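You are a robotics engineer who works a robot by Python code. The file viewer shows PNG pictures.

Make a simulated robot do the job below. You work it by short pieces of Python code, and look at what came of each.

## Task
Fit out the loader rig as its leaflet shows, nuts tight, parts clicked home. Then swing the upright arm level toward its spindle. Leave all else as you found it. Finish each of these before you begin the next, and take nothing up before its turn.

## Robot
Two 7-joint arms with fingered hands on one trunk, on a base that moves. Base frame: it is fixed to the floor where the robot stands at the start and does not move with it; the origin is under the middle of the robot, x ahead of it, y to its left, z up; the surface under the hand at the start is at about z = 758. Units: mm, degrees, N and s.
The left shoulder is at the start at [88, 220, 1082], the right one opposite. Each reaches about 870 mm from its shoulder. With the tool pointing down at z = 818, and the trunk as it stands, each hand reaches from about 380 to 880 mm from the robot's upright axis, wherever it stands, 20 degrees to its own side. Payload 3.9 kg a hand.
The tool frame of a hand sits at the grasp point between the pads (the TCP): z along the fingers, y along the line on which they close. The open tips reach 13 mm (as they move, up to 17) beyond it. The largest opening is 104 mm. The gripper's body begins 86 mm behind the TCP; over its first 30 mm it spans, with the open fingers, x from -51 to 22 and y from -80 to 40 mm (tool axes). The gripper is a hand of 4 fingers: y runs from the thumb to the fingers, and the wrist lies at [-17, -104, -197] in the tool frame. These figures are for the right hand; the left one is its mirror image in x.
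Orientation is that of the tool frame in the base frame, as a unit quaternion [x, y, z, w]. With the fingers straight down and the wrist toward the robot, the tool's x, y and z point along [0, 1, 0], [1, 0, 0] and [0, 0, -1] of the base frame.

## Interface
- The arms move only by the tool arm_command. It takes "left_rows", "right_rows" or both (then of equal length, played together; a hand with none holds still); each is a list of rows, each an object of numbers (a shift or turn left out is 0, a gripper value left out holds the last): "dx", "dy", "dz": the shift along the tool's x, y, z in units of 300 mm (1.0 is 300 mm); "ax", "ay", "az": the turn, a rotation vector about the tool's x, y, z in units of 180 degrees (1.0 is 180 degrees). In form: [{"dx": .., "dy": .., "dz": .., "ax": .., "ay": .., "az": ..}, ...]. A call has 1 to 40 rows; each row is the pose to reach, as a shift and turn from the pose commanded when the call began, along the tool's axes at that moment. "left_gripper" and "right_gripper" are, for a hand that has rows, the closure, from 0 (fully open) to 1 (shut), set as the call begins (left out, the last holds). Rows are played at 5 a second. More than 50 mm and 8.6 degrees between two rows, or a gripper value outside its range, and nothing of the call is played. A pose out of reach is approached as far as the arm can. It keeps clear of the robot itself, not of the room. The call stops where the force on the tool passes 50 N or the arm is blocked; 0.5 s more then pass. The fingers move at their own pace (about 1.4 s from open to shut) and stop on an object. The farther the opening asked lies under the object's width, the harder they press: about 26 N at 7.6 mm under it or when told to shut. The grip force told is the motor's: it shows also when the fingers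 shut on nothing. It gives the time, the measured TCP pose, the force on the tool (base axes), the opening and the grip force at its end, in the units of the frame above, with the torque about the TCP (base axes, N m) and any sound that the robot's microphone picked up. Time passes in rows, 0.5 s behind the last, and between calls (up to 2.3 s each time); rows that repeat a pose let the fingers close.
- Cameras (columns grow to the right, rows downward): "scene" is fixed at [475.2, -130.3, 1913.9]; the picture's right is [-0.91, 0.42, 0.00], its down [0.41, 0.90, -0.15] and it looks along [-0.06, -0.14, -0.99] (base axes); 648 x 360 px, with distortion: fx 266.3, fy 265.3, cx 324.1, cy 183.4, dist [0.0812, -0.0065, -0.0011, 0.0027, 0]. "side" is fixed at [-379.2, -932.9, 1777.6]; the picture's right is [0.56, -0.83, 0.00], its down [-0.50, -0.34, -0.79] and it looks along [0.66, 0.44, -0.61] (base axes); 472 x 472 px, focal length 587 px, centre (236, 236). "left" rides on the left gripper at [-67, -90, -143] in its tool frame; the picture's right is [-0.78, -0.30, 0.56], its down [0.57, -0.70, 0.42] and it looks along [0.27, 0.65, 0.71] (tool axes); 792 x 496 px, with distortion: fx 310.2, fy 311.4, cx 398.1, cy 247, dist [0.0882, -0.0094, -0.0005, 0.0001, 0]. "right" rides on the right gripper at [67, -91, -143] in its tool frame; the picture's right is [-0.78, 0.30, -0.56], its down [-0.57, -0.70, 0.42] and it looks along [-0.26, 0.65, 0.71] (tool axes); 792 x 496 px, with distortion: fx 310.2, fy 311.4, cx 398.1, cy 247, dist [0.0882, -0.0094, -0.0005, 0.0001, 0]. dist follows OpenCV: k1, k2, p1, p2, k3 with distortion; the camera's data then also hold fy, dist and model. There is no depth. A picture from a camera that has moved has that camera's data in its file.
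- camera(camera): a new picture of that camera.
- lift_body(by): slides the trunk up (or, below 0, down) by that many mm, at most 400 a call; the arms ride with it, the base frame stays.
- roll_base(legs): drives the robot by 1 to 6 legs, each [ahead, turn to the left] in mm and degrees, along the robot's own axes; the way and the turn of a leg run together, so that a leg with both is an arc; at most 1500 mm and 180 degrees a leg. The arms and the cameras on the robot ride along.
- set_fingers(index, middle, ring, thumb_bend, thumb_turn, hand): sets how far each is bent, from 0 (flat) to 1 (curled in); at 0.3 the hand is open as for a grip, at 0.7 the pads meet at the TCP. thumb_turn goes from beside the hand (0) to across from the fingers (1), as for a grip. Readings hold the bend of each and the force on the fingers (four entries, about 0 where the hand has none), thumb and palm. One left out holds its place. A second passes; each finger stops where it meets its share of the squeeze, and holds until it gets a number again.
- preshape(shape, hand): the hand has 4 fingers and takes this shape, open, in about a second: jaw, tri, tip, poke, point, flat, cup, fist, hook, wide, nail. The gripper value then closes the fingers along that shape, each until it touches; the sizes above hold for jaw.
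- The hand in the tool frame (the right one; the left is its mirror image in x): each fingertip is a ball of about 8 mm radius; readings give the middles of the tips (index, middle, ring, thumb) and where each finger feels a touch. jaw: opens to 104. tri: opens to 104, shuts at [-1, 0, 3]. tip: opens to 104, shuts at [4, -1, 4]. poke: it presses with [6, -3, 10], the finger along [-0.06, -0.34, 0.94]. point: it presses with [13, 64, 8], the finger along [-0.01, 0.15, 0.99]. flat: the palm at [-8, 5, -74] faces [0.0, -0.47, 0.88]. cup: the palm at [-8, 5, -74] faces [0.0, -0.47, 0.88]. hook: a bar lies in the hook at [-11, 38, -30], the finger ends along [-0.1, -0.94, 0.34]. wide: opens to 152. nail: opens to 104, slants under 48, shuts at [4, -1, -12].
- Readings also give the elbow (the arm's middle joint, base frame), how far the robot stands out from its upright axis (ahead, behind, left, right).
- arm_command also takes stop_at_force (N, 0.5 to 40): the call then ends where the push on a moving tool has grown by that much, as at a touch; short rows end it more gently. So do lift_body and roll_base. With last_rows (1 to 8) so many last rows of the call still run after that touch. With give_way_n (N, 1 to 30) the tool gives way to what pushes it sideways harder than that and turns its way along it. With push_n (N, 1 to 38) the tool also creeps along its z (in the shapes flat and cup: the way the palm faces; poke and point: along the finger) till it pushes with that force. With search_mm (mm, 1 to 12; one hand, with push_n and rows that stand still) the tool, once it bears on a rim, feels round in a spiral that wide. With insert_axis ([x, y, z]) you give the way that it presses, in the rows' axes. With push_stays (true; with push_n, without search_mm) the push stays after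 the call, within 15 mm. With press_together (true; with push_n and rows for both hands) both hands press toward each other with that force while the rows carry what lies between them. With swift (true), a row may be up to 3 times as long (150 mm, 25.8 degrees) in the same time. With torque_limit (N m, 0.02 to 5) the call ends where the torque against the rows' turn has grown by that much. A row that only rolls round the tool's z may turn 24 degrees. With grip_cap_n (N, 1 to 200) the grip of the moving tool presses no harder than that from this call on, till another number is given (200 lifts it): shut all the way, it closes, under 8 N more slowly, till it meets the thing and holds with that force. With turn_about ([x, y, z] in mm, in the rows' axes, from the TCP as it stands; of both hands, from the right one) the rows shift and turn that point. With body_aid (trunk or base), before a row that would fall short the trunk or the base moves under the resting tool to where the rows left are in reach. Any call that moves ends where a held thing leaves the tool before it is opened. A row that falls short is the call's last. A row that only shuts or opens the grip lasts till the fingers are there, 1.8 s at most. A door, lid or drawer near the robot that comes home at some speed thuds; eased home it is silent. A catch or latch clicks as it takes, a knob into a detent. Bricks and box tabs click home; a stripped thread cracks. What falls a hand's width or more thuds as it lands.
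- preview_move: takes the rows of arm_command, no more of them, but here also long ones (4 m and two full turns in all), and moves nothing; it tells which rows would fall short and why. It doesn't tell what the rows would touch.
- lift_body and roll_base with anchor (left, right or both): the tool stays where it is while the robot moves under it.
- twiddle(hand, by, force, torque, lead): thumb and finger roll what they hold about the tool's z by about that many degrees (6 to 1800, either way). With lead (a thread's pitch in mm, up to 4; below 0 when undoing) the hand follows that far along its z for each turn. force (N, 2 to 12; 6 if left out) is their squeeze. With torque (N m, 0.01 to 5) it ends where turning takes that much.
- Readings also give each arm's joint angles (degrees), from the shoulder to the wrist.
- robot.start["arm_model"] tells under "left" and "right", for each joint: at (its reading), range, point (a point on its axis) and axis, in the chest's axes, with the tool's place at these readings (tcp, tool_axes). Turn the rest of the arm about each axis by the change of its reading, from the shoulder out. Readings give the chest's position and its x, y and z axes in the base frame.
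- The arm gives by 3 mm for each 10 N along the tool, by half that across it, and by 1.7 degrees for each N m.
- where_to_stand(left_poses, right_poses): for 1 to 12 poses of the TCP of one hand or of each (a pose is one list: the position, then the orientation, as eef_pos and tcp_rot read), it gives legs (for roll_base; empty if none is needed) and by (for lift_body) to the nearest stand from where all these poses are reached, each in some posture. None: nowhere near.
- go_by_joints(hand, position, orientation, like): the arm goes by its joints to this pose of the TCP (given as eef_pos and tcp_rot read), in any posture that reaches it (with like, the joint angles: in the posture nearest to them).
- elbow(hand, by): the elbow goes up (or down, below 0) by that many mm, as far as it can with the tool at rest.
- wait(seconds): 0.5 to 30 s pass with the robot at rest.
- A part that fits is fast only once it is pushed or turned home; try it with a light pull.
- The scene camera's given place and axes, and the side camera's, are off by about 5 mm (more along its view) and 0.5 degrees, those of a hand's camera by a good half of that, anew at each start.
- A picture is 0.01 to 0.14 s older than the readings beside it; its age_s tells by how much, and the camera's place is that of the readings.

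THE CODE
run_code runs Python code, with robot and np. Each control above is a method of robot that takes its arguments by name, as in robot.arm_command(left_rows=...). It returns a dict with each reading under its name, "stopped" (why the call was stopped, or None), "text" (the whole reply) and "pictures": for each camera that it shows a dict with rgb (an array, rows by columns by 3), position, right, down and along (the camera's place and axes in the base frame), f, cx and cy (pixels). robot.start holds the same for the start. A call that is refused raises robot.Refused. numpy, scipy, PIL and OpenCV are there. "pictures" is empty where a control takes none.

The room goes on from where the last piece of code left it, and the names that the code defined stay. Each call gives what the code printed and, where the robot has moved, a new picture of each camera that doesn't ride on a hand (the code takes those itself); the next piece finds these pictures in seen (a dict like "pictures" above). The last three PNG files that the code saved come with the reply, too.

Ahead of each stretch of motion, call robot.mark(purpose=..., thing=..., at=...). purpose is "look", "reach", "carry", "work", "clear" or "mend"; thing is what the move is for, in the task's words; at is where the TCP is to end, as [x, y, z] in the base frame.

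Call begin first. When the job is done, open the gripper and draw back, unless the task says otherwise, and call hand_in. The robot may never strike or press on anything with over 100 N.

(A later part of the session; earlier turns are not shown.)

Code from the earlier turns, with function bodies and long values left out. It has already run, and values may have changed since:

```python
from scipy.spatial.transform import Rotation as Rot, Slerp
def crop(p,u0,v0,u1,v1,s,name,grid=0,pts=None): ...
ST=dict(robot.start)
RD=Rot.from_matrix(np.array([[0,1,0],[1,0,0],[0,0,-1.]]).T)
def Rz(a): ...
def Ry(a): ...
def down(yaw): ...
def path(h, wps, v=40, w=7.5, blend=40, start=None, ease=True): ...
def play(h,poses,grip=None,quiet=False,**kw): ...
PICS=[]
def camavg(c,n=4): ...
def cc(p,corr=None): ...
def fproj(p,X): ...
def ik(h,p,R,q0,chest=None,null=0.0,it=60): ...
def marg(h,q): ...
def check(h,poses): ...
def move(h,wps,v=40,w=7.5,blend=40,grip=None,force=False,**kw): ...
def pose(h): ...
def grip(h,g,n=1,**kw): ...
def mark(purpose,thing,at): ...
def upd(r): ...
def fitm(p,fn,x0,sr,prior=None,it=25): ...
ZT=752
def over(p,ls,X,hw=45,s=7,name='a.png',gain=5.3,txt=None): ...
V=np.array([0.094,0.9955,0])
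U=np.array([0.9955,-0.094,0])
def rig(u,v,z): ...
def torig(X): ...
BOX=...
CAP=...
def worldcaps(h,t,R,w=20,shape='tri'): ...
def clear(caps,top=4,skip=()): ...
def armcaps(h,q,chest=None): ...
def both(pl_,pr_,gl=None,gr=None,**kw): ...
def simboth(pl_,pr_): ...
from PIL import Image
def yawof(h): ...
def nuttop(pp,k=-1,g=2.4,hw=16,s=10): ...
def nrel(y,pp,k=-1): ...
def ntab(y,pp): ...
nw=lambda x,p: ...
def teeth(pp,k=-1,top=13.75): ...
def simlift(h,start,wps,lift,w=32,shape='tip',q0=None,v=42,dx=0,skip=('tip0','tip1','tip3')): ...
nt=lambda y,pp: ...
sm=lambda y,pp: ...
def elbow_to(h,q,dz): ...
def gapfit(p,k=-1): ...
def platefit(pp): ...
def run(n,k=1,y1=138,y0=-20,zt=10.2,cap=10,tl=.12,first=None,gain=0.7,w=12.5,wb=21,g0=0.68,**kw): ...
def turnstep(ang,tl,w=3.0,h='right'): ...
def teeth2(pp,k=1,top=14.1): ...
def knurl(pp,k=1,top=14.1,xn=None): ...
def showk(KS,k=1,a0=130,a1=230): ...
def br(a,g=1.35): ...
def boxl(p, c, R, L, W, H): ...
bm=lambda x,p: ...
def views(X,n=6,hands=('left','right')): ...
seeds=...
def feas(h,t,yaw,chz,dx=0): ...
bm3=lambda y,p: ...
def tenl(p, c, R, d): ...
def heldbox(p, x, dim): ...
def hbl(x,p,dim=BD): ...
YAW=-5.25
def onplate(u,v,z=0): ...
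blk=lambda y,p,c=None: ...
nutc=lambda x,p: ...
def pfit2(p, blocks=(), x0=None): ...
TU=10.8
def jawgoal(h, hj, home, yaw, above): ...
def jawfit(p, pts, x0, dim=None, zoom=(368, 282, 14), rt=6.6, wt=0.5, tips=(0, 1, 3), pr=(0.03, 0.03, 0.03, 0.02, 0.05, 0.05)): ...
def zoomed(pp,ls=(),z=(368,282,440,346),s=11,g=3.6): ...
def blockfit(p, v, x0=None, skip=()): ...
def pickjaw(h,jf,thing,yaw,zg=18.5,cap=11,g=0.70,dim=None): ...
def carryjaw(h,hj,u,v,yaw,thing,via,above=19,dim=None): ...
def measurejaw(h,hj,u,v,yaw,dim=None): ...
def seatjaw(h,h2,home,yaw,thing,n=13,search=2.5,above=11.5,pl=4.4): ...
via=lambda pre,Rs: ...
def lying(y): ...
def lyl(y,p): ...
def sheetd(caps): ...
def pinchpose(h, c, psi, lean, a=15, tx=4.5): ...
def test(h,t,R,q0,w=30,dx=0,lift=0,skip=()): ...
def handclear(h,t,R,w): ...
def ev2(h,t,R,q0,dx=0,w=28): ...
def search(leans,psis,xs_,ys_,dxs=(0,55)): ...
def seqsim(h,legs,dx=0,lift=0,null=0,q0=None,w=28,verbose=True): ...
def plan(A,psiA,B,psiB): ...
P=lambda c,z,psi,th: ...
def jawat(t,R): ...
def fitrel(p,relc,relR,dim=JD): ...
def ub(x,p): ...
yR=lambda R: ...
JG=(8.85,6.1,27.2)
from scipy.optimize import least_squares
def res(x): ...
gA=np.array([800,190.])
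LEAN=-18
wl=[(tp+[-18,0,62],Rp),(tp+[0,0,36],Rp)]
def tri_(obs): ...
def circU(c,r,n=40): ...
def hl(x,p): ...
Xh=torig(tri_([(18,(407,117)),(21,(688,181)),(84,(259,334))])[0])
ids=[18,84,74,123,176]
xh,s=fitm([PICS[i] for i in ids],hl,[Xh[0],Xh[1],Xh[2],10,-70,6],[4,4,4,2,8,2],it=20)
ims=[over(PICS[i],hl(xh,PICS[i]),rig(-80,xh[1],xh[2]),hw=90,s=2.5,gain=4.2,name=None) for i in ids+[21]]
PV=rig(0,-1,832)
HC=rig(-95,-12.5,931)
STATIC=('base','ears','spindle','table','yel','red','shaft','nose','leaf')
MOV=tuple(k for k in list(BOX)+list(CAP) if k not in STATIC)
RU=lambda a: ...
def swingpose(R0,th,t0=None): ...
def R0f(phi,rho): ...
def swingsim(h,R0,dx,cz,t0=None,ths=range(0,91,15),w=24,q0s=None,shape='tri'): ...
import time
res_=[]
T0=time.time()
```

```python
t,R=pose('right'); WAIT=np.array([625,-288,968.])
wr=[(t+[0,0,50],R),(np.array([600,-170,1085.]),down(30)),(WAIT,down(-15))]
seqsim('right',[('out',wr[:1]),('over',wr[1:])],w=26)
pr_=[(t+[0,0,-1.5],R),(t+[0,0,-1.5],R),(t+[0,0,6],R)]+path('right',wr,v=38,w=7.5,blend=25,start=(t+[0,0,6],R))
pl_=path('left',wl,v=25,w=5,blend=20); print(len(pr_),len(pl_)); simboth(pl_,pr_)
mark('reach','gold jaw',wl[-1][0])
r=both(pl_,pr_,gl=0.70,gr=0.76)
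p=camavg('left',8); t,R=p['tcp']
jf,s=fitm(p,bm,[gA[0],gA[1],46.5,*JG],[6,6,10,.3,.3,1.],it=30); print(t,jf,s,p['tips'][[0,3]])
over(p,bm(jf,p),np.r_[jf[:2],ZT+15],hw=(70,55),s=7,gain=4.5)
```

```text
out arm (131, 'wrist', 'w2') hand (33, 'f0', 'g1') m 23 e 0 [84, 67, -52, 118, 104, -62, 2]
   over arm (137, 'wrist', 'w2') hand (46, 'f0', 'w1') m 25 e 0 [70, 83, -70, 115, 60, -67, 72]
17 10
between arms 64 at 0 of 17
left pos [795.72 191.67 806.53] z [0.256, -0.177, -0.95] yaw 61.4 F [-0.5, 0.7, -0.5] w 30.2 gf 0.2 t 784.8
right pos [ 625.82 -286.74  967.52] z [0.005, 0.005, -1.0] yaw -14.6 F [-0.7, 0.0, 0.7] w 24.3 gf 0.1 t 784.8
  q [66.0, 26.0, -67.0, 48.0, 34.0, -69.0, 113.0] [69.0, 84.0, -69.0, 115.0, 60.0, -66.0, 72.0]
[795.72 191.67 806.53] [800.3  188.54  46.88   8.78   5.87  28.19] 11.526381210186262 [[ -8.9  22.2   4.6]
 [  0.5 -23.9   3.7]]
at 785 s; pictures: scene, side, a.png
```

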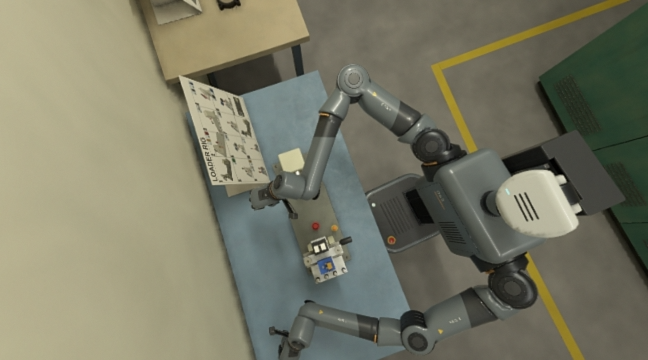

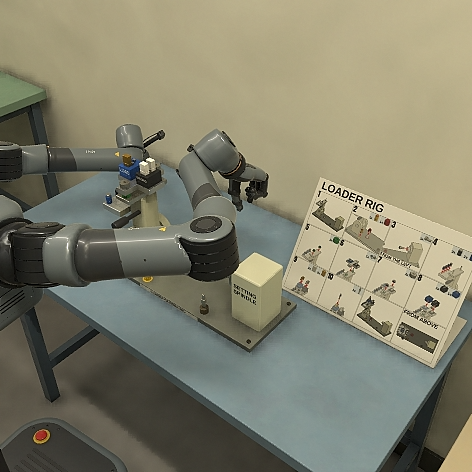

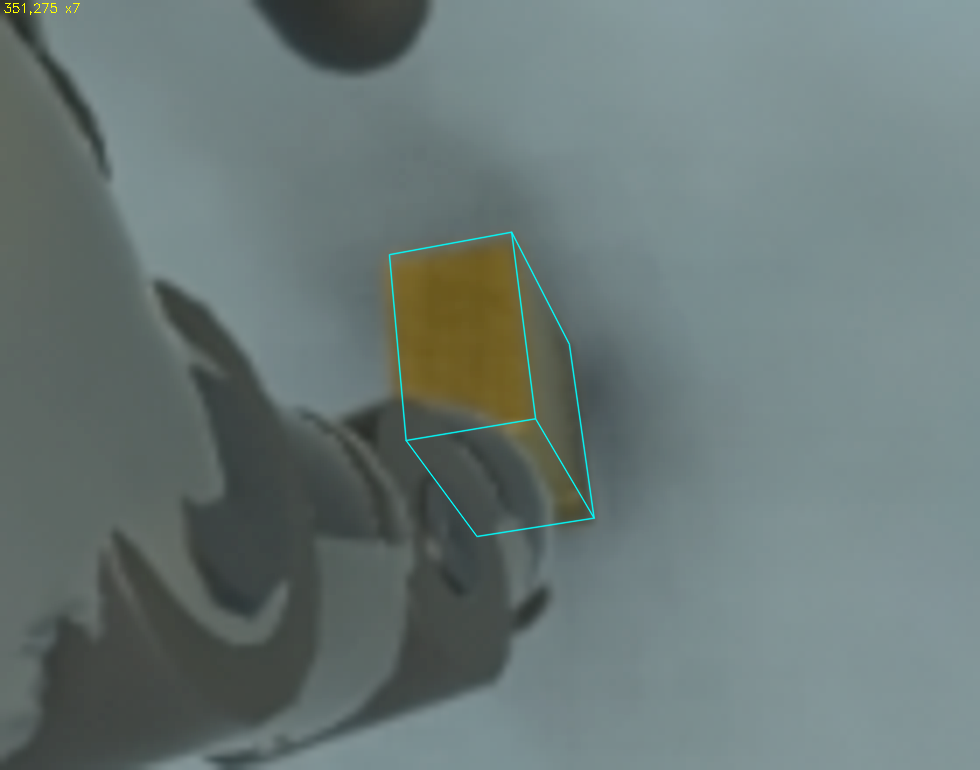

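```python
tp,Rp=pinchpose('left',[800.2,188.6,ZT+16],46.8,LEAN,a=15,tx=2.5)
mark('reach','gold jaw',tp)
r=move('left',[((t+tp)/2,Rp),(tp,Rp)],v=16,blend=6)
p=camavg('left',8); t,R=p['tcp']
jf2,s=fitm(p,lambda x,p:bm([*x,*JG],p),[jf[0],jf[1],jf[2]],[4,4,8],it=20); print(t,jf2,s)
Rj=Rz(jf2[2]); TL=np.array([[-7.9,15.5,4.0],[1.2,-18.5,2.3]])
print([np.round(Rj.inv().apply(t+R.apply(x)-[jf2[0],jf2[1],ZT]),1) for x in np.r_[p['tips'][[0,3]],TL]],p['touch'])
over(p,bm([*jf2,*JG],p),np.r_[jf[:2],ZT+15],hw=(70,55),s=7,gain=4.5)
```

```text
left pos [797.23 191.43 767.58] z [0.253, -0.185, -0.95] yaw 61.9 F [-0.1, 0.1, -0.4] w 30.2 gf 0.0 t 786.0
  q [65.0, 20.0, -68.0, 39.0, 34.0, -63.0, 113.0]
[797.23 191.43 767.58] [800.79 188.31  45.37] 14.130875041767972
[array([23.7,  1.5, 12.9]), array([-23.1,  -2.7,  13. ]), array([17. ,  0.7, 13.5]), array([-18.2,  -0.1,  13.9])] None
at 786 s; pictures: scene, side, a.png
```

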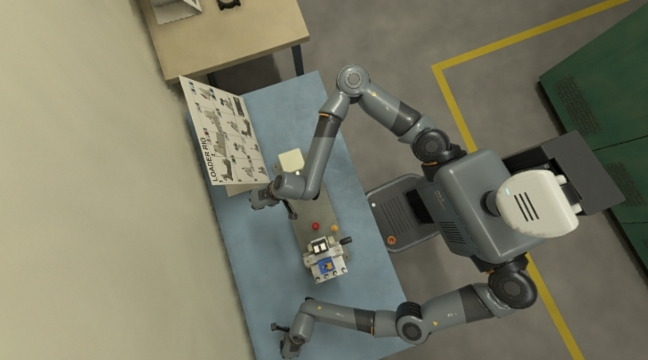

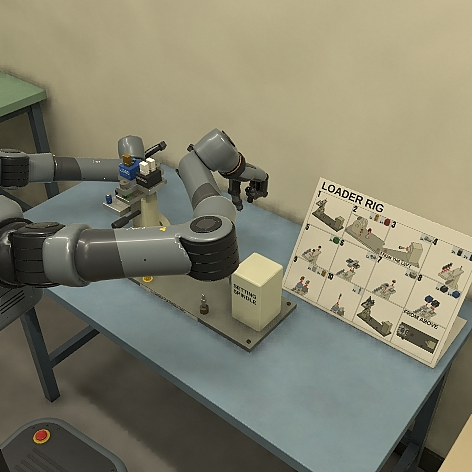

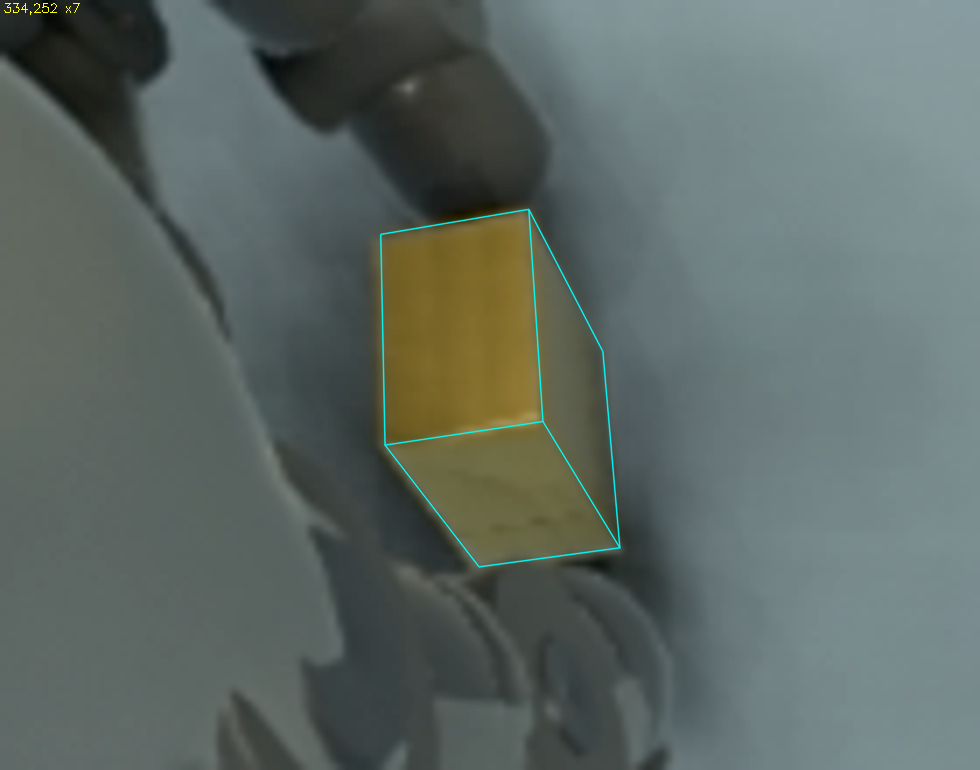

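```python
r=grip('left',1.0,n=2,grip_cap_n=10); print(ST['left_touch'])
p=camavg('left',8); t,R=p['tcp']
e=(R.inv()*Rz(jf2[2])*RD).as_euler('xyz',degrees=True); hj0=np.r_[R.inv().apply(np.array([jf2[0],jf2[1],ZT])-t),e[2],e[0],e[1]]; print(hj0)
hj,sc=fitm(p,lambda x,p:hbl(x,p,JG),hj0,[3,3,3,10,7,6],prior=[.5,.6,.6,.3,.4,.5],it=35); print('held',hj,sc)
over(p,hbl(hj,p,JG),t+R.apply([0,0,4]),hw=(50,45),s=9,gain=4.8)
pre,Rs=jawgoal('left',hj,onplate(TU,29.2,28.2),YAW-90,19); print(pre,yR(Rs),Rs.apply([0,0,1]))
viaL=lambda pre,Rs:[pinchpose('left',[705,140,1020],5,LEAN,a=15,tx=2.5),pinchpose('left',[600,50,1115],-60,LEAN,a=15,tx=2.5)]
seqsim('left',[('carry',[(t+[0,0,70],R)]+viaL(pre,Rs)+[(pre+[0,0,20],Rs),(pre,Rs)]),('seat',[(pre-[0,0,19],Rs)])],w=14)
simboth(path('left',[(t+[0,0,70],R)]+viaL(pre,Rs)+[(pre+[0,0,20],Rs),(pre,Rs)],42,7.5,25),[pose('right')])
```

```text
left pos [797.48 191.29 768.02] z [0.253, -0.185, -0.95] yaw 61.9 F [0.4, -0.5, -0.5] w 14.1 gf 10.2 t 787.7
  tips [[-8.1, 11.6, 4.7], [11.0, -3.6, -53.1], [30.2, -6.3, -61.1], [1.7, -15.1, 1.7]] ff [9.6, 0.0, 0.1, 0.0, 9.6, 0.0]
[[-6.3, 7.7, 3.7], None, None, [-0.3, -8.9, 2.5]]
[ 0.87 -0.33 16.6  17.36  2.8  18.05]
held [ 1.1   1.   16.23 21.12 -1.97 18.12] 11.96868480675916
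[ 536.04  -18.06 1074.87] -75.0047877349019 [-0.31  0.06 -0.95]
   carry arm (53, 'wrist', 'shelf') hand (20, 'f0', 'g1') m 23 e 0 [78, 38, -41, 89, 103, -91, -1]
   seat arm (118, 'wrist', 'g1') hand (10, 'f0', 'blueT') m 25 e 0 [76, 39, -42, 91, 102, -90, -1]
between arms 108 at 20 of 22
at 788 s; pictures: scene, side, a.png
```

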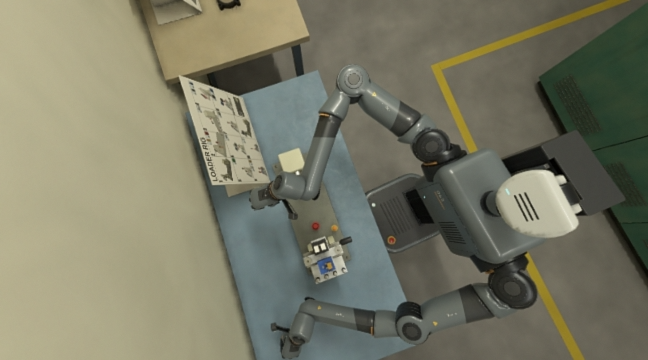

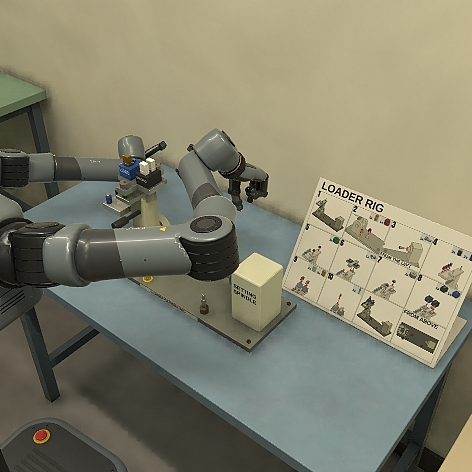

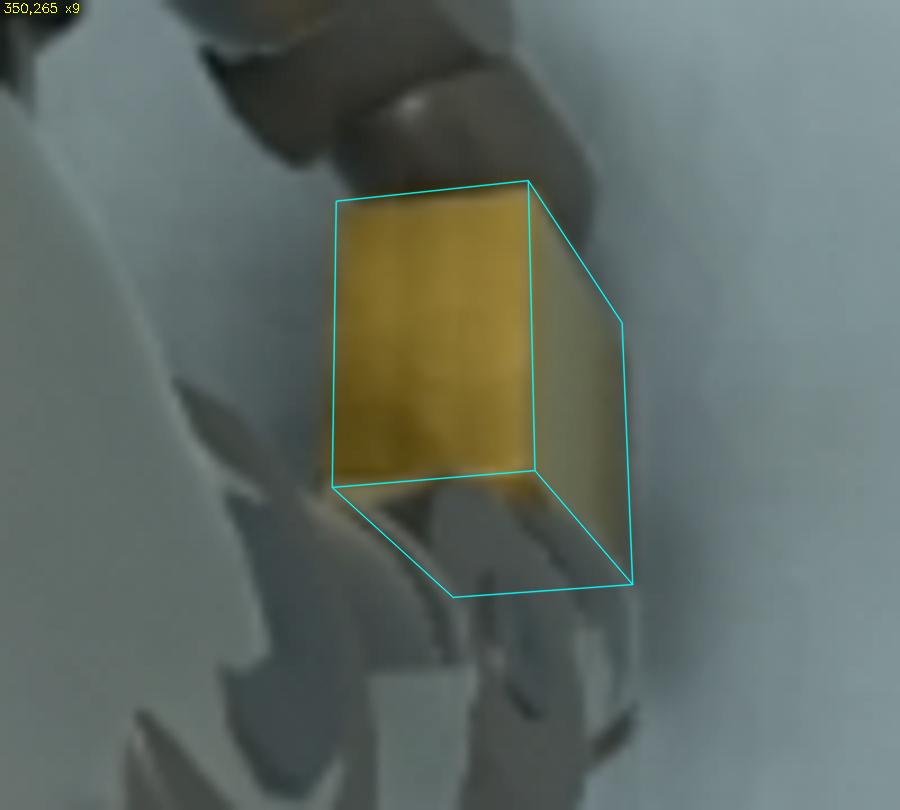

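```python
hj=np.array([0.9,0.4,16.3,20,0,18.1])
h2,home,yw=carryjaw('left',hj,TU,29.2,YAW-90,'gold jaw',via=viaL,above=21,dim=JG)
print(ST['left_finger forces'],ST['left_touch'],ST['left_fingertips'])
```

```text
sim left 22 rows [(7, 'tip3', 'g1', 21), (12, 'tip0', 'g1', 21), (51, 'tip0', 'blueT', 18)] margin 29 [82, 44, -49, 89, 111, -85, -4]
left pos [ 536.7   -18.75 1076.23] z [-0.309, 0.028, -0.951] yaw -76.1 F [0.5, -0.5, 0.0] w 14.0 gf 10.1 t 792.6
  q [77.0, 38.0, -40.0, 89.0, 104.0, -90.0, -2.0]
held [ 0.53  0.63 14.69 18.96 -2.27 19.72] 11.9 rel pinch [ 1.09  0.06 11.87]
plate [ 519.54  -44.48 1012.32  174.79] 10.6 block [ 522.17  -14.72 1040.39   -5.11] 12.2 rel [-0.03  0.68 -0.12]
jaw rel home [-0.13 -3.11 21.65]
[9.6, 0.0, 0.1, 0.0, 9.6, 0.0] [[-5.7, 7.8, 3.3], None, None, [-0.7, -10.0, 3.1]] [[-8.1, 11.6, 4.7], [9.9, -3.0, -58.6], [29.9, -3.2, -64.5], [0.0, -14.6, 3.1]]
at 793 s; pictures: scene, side, a.png
```

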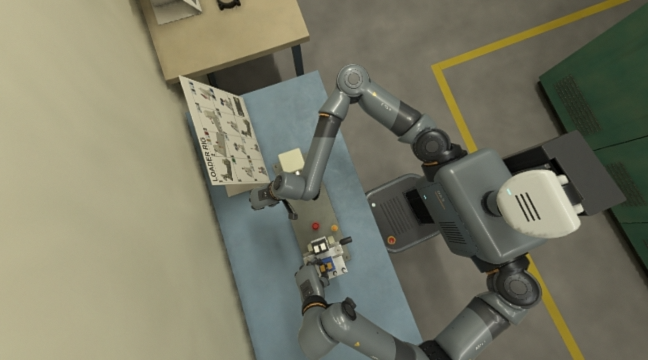

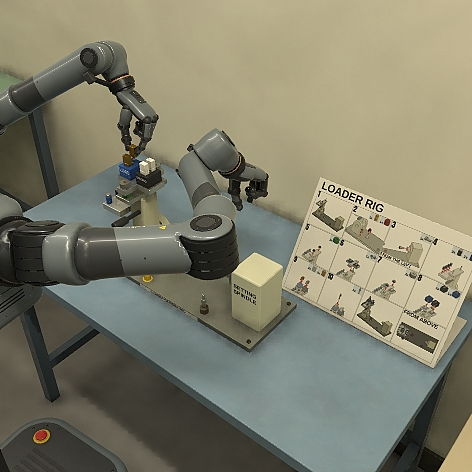

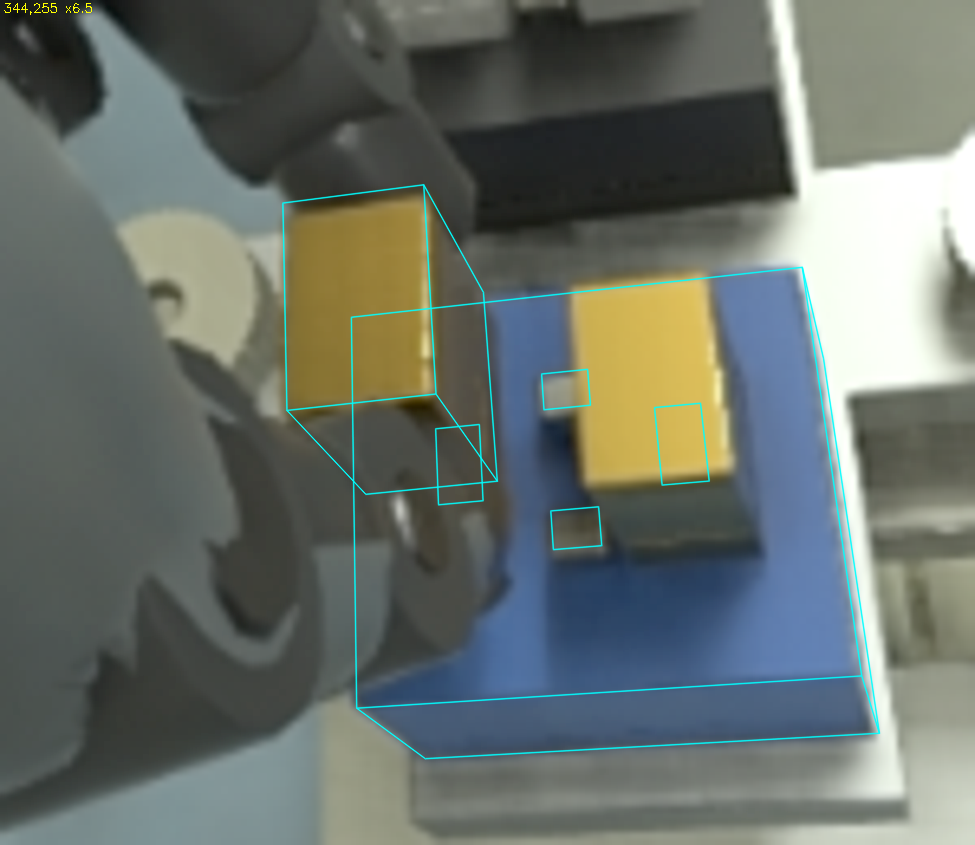

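```python
h4=h2+[0.1,-0.3,0.8,0,1,0]
home2=home+[0,-0.2,0]
pre,Rs=jawgoal('left',h4,home2,yw-90,11.5); print(pre-pose('left')[0],yR(Rs),Rs.apply([0,0,1])); seqsim('left',[('pre',[(pre,Rs)]),('seat',[(pre-[0,0,11.5],Rs)])],w=14)
ok=seatjaw('left',h4,home2,yw-90,'gold jaw',n=13,search=2.5); print(ok,ST['left_touch'])
```

```text
[ 0.75  2.21 -9.52] -77.24351168649497 [-0.33  0.05 -0.94]
   pre arm (129, 'wrist', 'g1') hand (17, 'f0', 'g1') m 23 e 0 [77, 38, -41, 88, 105, -91, -4]
   seat arm (120, 'wrist', 'g1') hand (9, 'f0', 'blueT') m 24 e 0 [76, 38, -42, 88, 104, -90, -4]
left pos [ 537.63  -16.24 1057.12] z [-0.346, 0.036, -0.937] yaw -78.3 F [-1.0, 0.4, 1.1] w 14.2 gf 10.2 t 795.9
  > the left tool went since the first touch: [0.5, 0.2, -1.7]
  > heard: snap
  > stopped in row 5 (left hand): it sank and bears again, or is held from two sides; the commanded pose is now the measured one
  moved [ 0.66  0.83 -9.96] ff [9.7, 0.0, 0.0, 0.1, 10.9, 0.0] meanF [0.52, 0.54, 5.31]
  rel home [-0.01  0.05  1.95]
left pos [ 536.64  -17.6  1057.75] z [-0.348, 0.039, -0.937] yaw -78.3 F [-3.1, 1.6, -3.2] w 13.9 gf 9.7 t 796.7
  pull: moved 0.6 of 4.4, force 2.6 [-2.61  2.06 -2.58]
True [[-5.1, 7.1, 4.2], None, None, [-2.0, -10.8, 3.3]]
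at 797 s; pictures: scene, side, a.png
```

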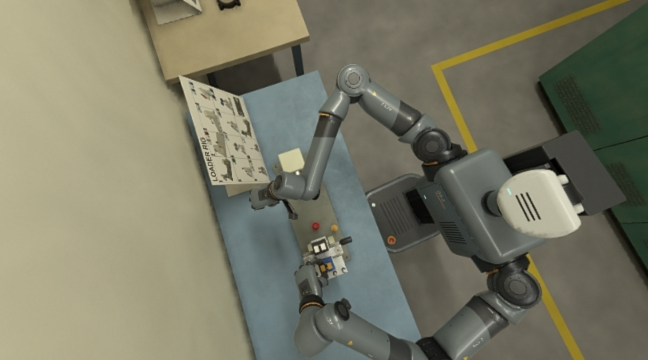

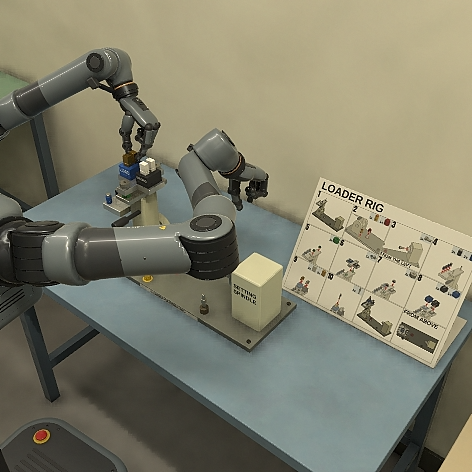

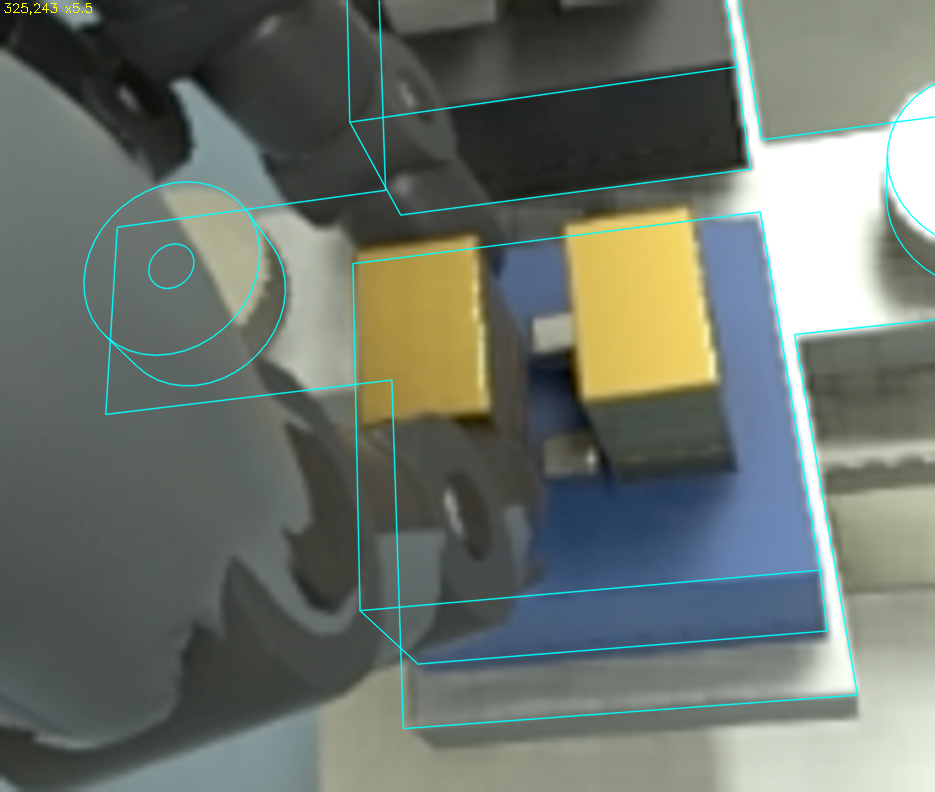

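```python
BOX['g2']=(4.6,17.2,20,38,1040,1068)
t,R=pose('left'); REST=np.array([610,260,1010.])
wl=[(t+[4,3,55],R),(np.array([580,120,1105.]),down(-55)),(REST,down(-25))]
seqsim('left',[('out',wl[:1]),('rest',wl[1:])],w=24)
pl_=[(t+[0,0,-1],R),(t+[0,0,-1],R),(t+[0,0,6],R)]+path('left',wl,v=38,w=7.5,blend=25,start=(t+[0,0,6],R))
assert check('left',pl_)
mark('clear','gold jaw',REST)
r=play('left',pl_,grip=0.76); print(ST['left_joint angles'],ST['stands out'])
p=camavg('left',8); over(p,[],onplate(0,10,35),hw=(70,55),s=7,gain=4.2)
p=camavg('right',8); Image.fromarray(np.clip(p['rgb'].astype(float)**0.75*4.2,0,255).astype(np.uint8)).save('b.png')
```

```text
out arm (139, 'wrist', 'g2') hand (20, 'f0', 'g2') m 19 e 0 [81, 36, -39, 82, 108, -96, -4]
   rest arm (176, 'wrist', 'g2') hand (43, 'f0', 'g2') m 21 e 0 [47, 76, -32, 111, 78, -68, 19]
left pos [ 609.9   260.77 1011.04] z [0.003, -0.002, -1.0] yaw -25.0 F [0.0, -1.1, 0.2] w 25.0 gf 0.0 t 801.0
[47.2, 76.0, -31.5, 111.1, 78.9, -68.5, 18.6] [674.0, 235.0, 551.0, 547.0]
at 801 s; pictures: scene, side, a.png, b.png
```

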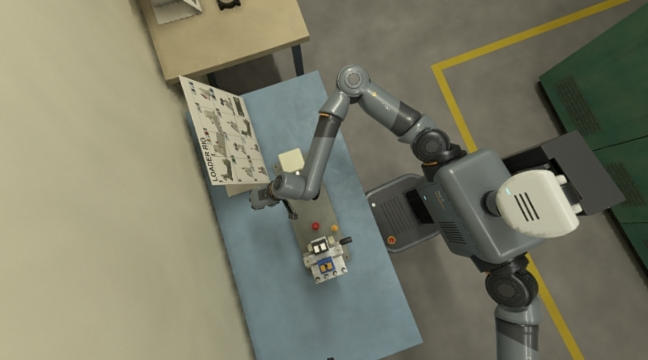

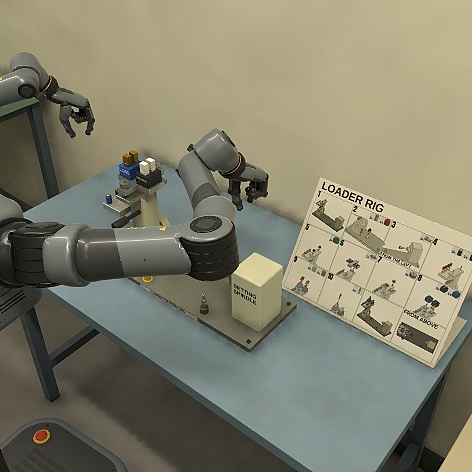

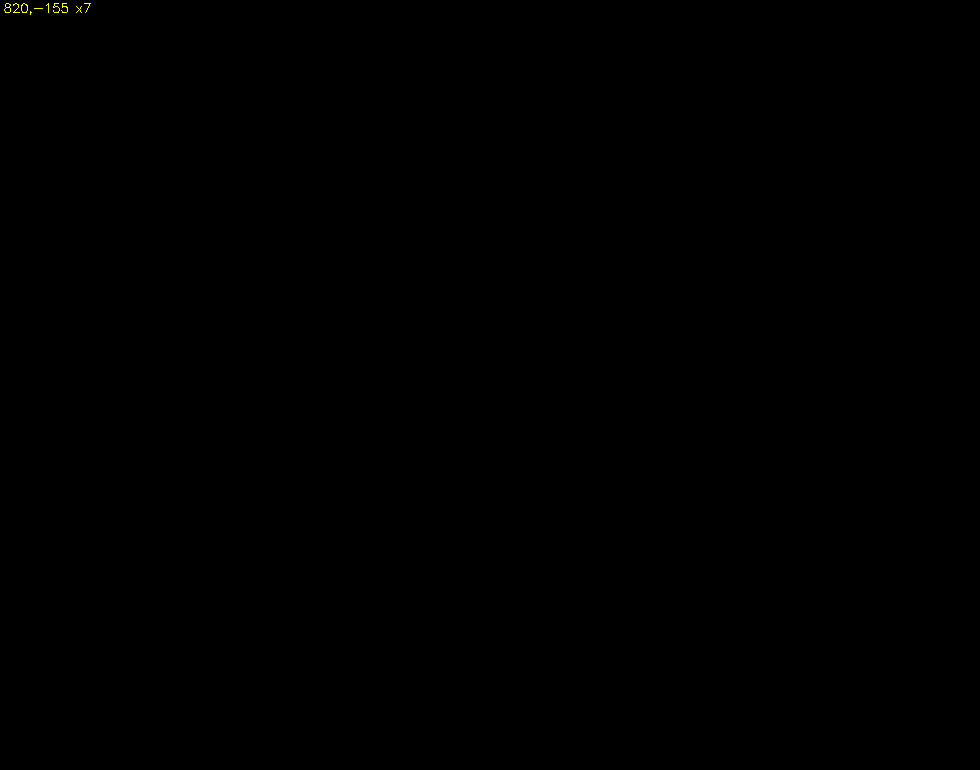

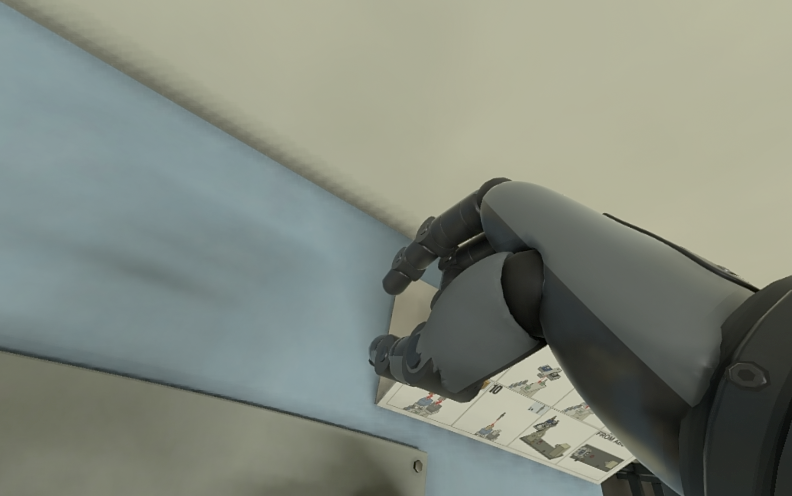

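```python
L0=np.array([635,-560,805.]); out=[]
for q_ in PICS:
    if q_['name'] in('left','right') and 'rgb' in q_:
        qq=cc(q_); d=L0-qq['position']; uv=fproj(qq,L0)[0]
        if d@qq['along']>0.5*np.linalg.norm(d) and 20<uv[0]<770 and 20<uv[1]<476:
            n=np.array([-0.87,0.08,0.49]); out.append((round(np.linalg.norm(d)/np.sqrt(abs(d@n)/np.linalg.norm(d))),q_['i'],q_['name'],np.round(uv).tolist()))
out=sorted(out); print(out[:15]); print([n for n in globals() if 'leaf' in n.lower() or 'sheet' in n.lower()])
ims=[np.clip(PICS[o[1]]['rgb'].astype(float)**0.8*3,0,255).astype(np.uint8) for o in out[:4]]
Image.fromarray(np.vstack([np.hstack(ims[:2]),np.hstack(ims[2:])])).save('a.png')
```

```text
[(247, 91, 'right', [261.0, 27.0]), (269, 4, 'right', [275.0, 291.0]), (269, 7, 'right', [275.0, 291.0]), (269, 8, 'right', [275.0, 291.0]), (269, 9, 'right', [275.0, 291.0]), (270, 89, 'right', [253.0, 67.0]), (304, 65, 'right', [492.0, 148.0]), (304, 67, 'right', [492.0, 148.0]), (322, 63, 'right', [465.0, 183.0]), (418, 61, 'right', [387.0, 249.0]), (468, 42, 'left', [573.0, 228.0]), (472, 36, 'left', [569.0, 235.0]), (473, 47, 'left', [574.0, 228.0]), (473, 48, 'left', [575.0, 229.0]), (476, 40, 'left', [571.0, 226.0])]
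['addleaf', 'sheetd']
at 801 s; pictures: a.png
```

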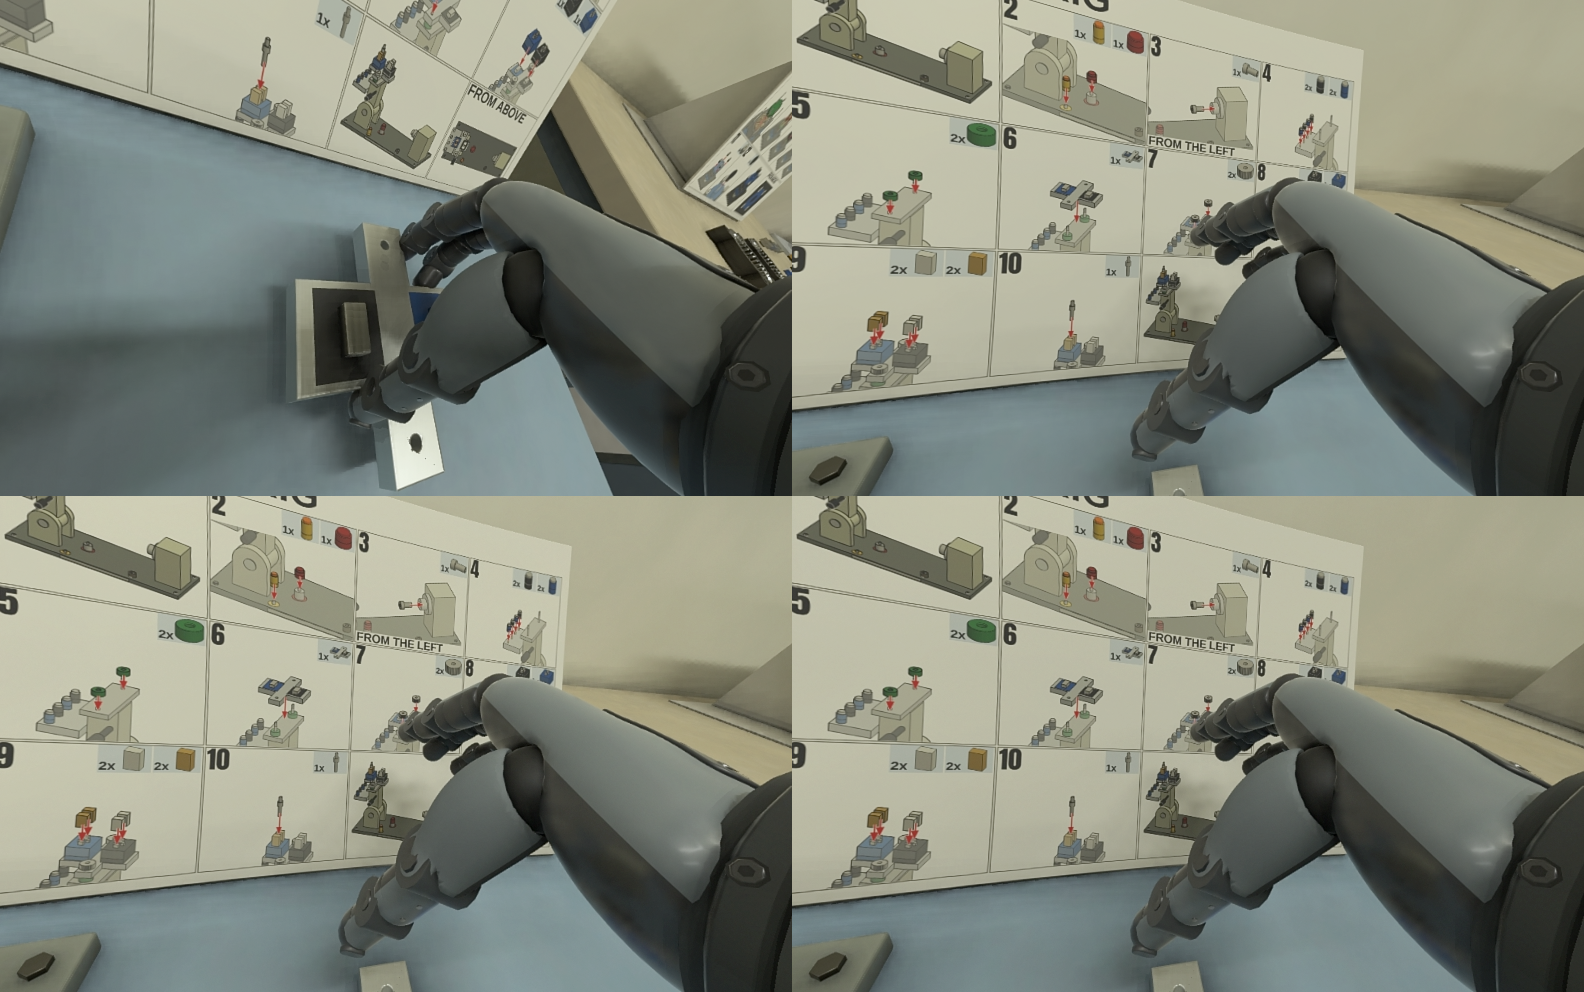

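```python
a=crop(PICS[91]['rgb'],215,0,530,180,5,None); Image.fromarray(np.clip(a.astype(float)**0.8*3.3,0,255).astype(np.uint8)).save('a.png')
a=crop(PICS[89]['rgb'],200,0,520,200,5,None); Image.fromarray(np.clip(a.astype(float)**0.8*3.3,0,255).astype(np.uint8)).save('b.png')
```

```text
at 801 s; pictures: a.png, b.png
```

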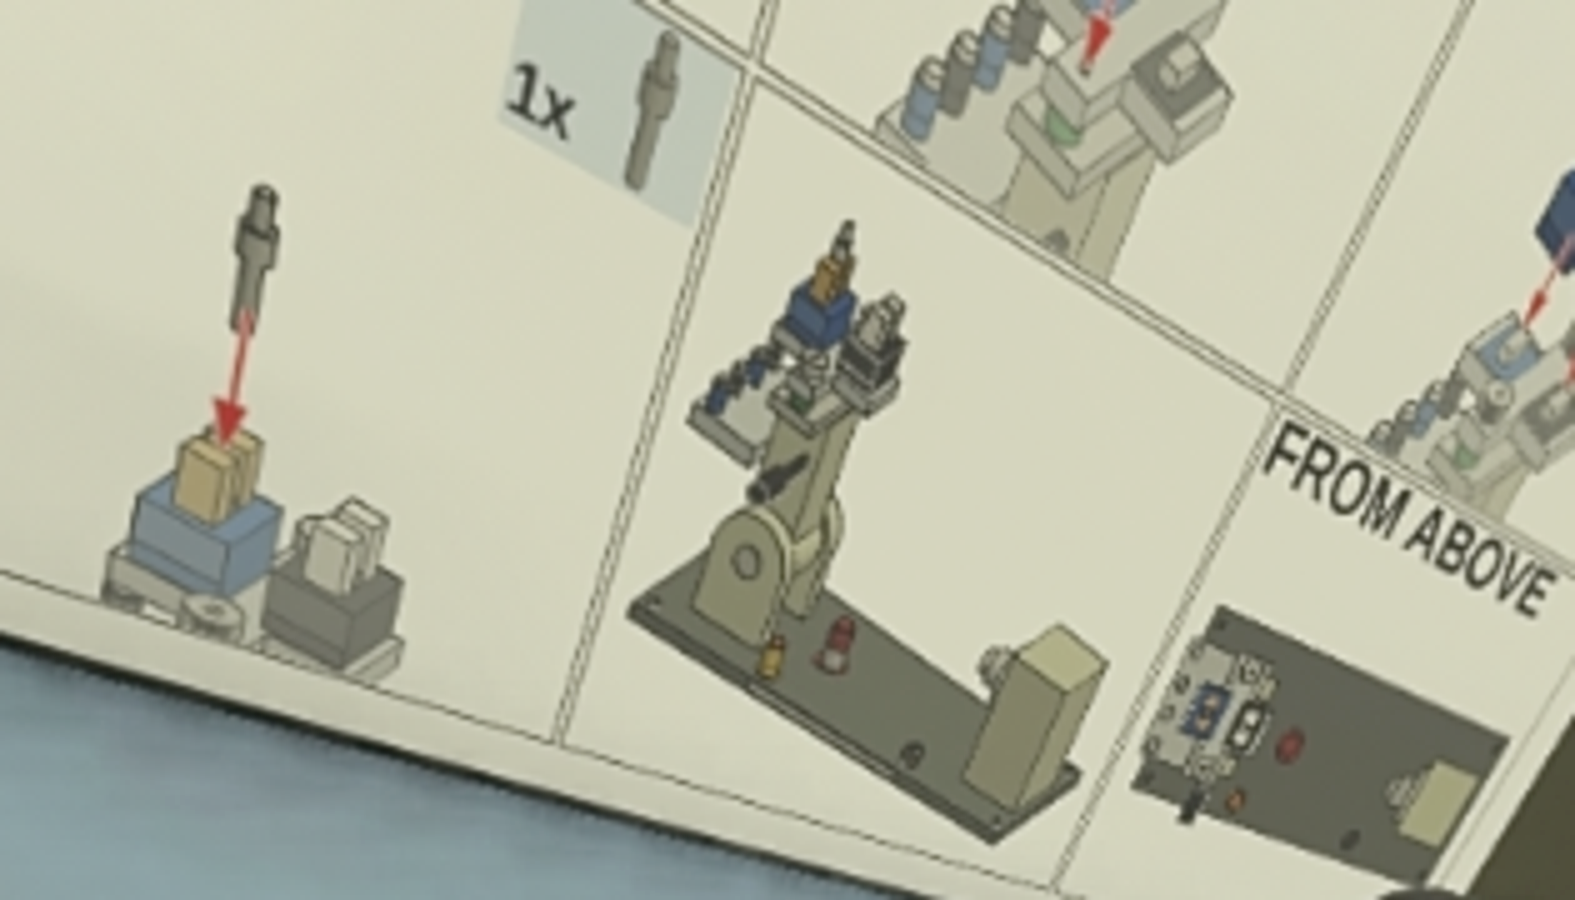

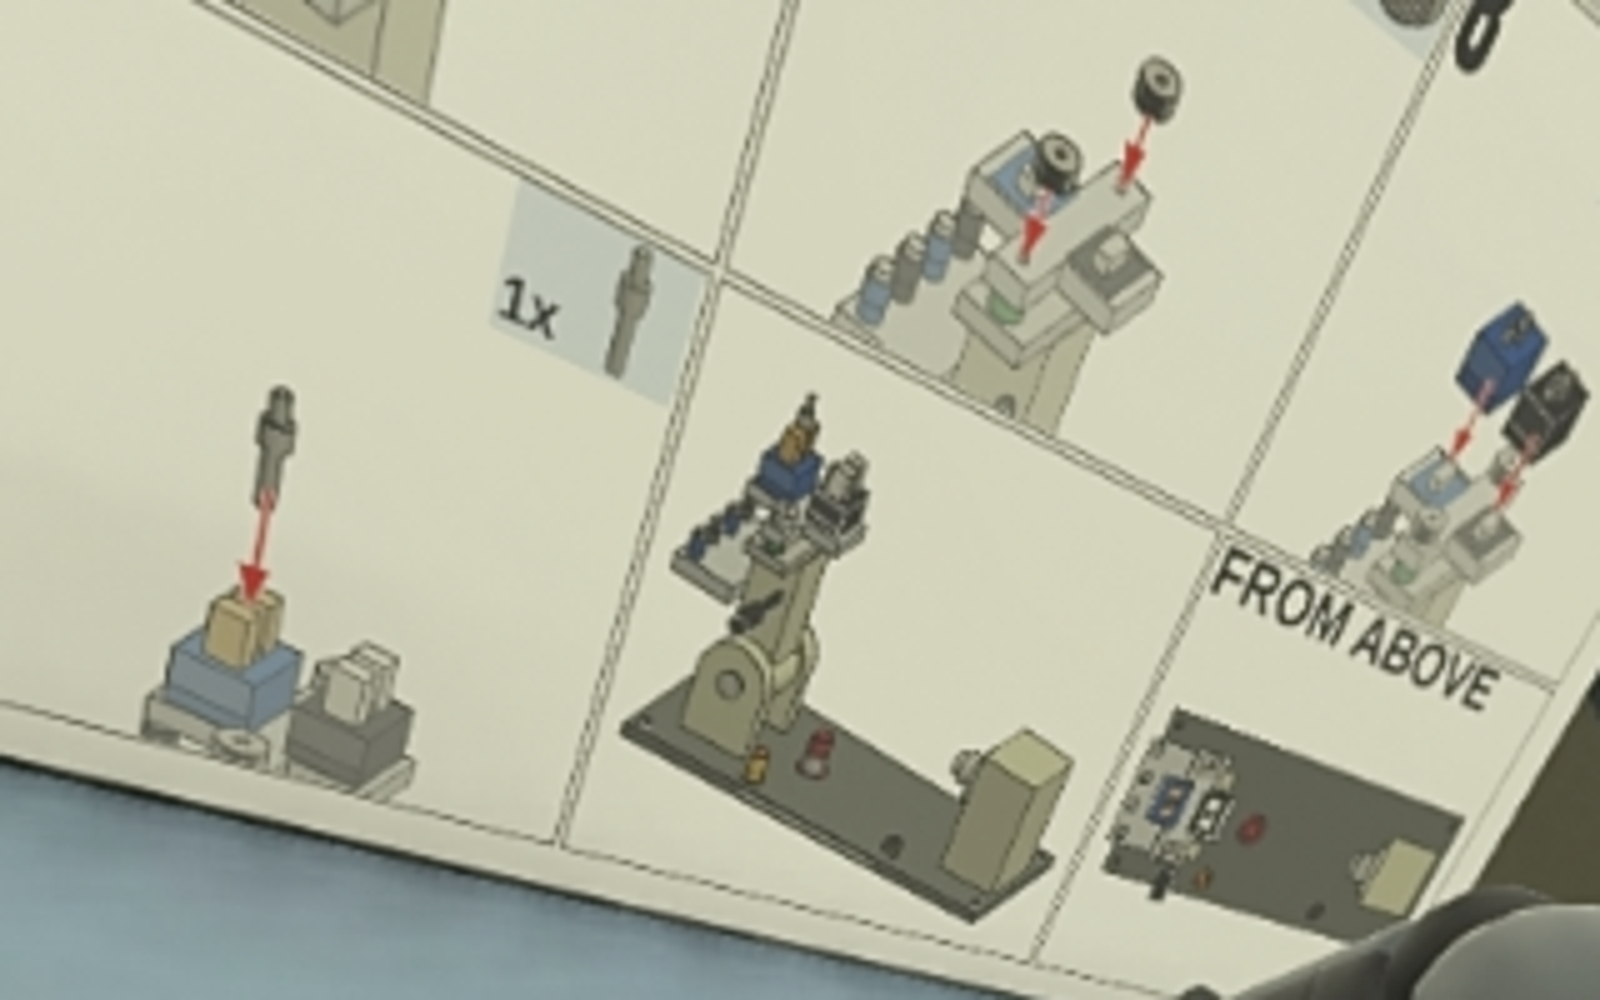

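```python
t,R=pose('right'); q=np.array(ST['right_joint angles']); ch=np.array(ST['chest position'])
for dx in(0,-50,-100,-150,-200):
    print(dx,clear(armcaps('right',q,ch+[dx,0,0])+worldcaps('right',t+[dx,0,0],R,24,'tip'),2), clear(armcaps('left',np.array(ST['left_joint angles']),ch+[dx,0,0])+worldcaps('left',pose('left')[0]+[dx,0,0],pose('left')[1],24,'tip'),1))
mark('reach','shaft',t+[-200,0,0])
r=upd(robot.roll_base(legs=[[-200,0]])); print(r['text'][-900:])
```

```text
0 [('cam', 'w1', 105), ('cam', 'black', 110)] [('tip0', 'shelf', 215)]
-50 [('tip3', 'spindle', 93), ('f2', 'spindle', 97)] [('tip0', 'shelf', 210)]
-100 [('f2', 'spindle', 83), ('tip3', 'nose', 86)] [('tip0', 'shelf', 205)]
-150 [('f2', 'spindle', 81), ('tip0', 'spindle', 83)] [('tip0', 'shelf', 201)]
-200 [('tip0', 'spindle', 80), ('f2', 'spindle', 80)] [('tip0', 'shelf', 206)]
.7, -6.8, -54.5], [1.2, -20.8, 3.8]]
left_joint angles: [47.3, 75.9, -31.5, 111.1, 78.8, -68.6, 18.6]
left_elbow: [21.5, 474.4, 1113.1]
right_eef_pos: [427.0, -289.4, 967.5]
right_tcp_rot: [0.794, 0.607, 0.005, -0.001]
right_force: [-0.1, 0.5, 0.2]
right_moment: [-0.01, 0.03, 0.01]
right_gripper_width: 24.3
right_grip_force: 0.1
right_shape: tip
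right_bend: [0.6, 0.93, 0.95, 0.6, 1.0]
right_finger forces: [0.1, 0.0, 0.0, 0.1, 0.0, 0.0]
right_fingertips: [[9.3, 19.9, 5.3], [-11.2, -3.5, -45.5], [-30.4, -6.2, -53.9], [0.3, -22.1, 2.8]]
right_joint angles: [68.9, 83.3, -69.2, 115.0, 59.3, -66.7, 71.9]
right_elbow: [28.9, -474.0, 1174.5]
trunk travel left (down, up): [-578.0, 362.0]
robot x, y, heading: [-200.1, -1.8, 0.3]
stands out: [675.0, 235.0, 550.0, 547.0]
chest position: [-198.5, -1.0, 1125.2]
chest axes: [[1.0, 0.0009, -0.001], [-0.0009, 1.0, 0.0], [0.001, 0.0, 1.0]]
stops so far: 1
at 803 s; pictures: scene, side
```

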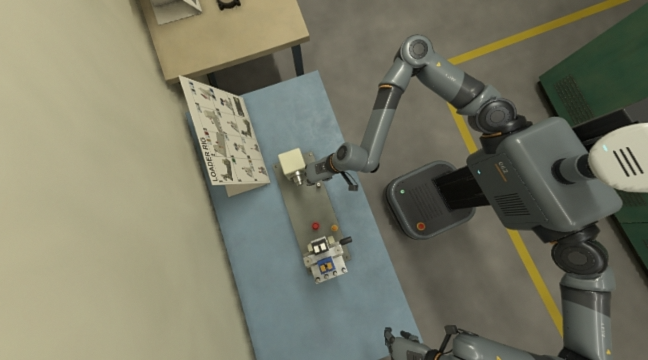

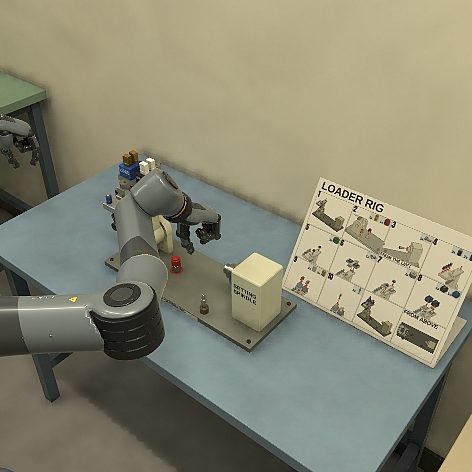

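```python
p=camavg('right',8); t,R=p['tcp']
Image.fromarray(np.clip(p['rgb'].astype(float)**0.75*4.2,0,255).astype(np.uint8)).save('b.png')
over(p,[],np.array([425,-296,800.]),hw=(50,45),s=9,gain=4.2)
for yaw in(-40,-30,-20,-10):
  for ln in(0,8):
    Rk=Rot.from_rotvec(np.radians(ln)*np.array([1,0,0]))*down(yaw)
    Rk=Rot.from_rotvec(np.radians(-ln)*np.array([1,0,0]))*down(yaw)
    print(yaw,ln,np.round(Rk.apply([0,0,1]),2),clear(worldcaps('right',np.array([425,-296,818.]),Rk,22,'tri'),3,('shaft',)))
```

```text
-40 0 [ 0.  0. -1.] [('f0', 'nose', 14), ('f1', 'spindle', 21), ('palm', 'spindle', 22)]
-40 8 [ 0.   -0.14 -0.99] [('f0', 'nose', 17), ('f1', 'nose', 22), ('f1', 'spindle', 27)]
-30 0 [ 0.  0. -1.] [('f0', 'nose', 16), ('palm', 'spindle', 17), ('f1', 'nose', 18)]
-30 8 [ 0.   -0.14 -0.99] [('f1', 'nose', 19), ('f0', 'nose', 19), ('f2', 'spindle', 22)]
-20 0 [ 0.  0. -1.] [('palm', 'spindle', 13), ('f2', 'spindle', 15), ('f1', 'nose', 15)]
-20 8 [ 0.   -0.14 -0.99] [('f1', 'nose', 17), ('f2', 'spindle', 18), ('palm', 'spindle', 22)]
-10 0 [ 0.  0. -1.] [('palm', 'spindle', 11), ('f2', 'spindle', 13), ('f1', 'nose', 14)]
-10 8 [ 0.   -0.14 -0.99] [('f1', 'nose', 16), ('f2', 'spindle', 17), ('palm', 'spindle', 21)]
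at 803 s; pictures: b.png, a.png
```

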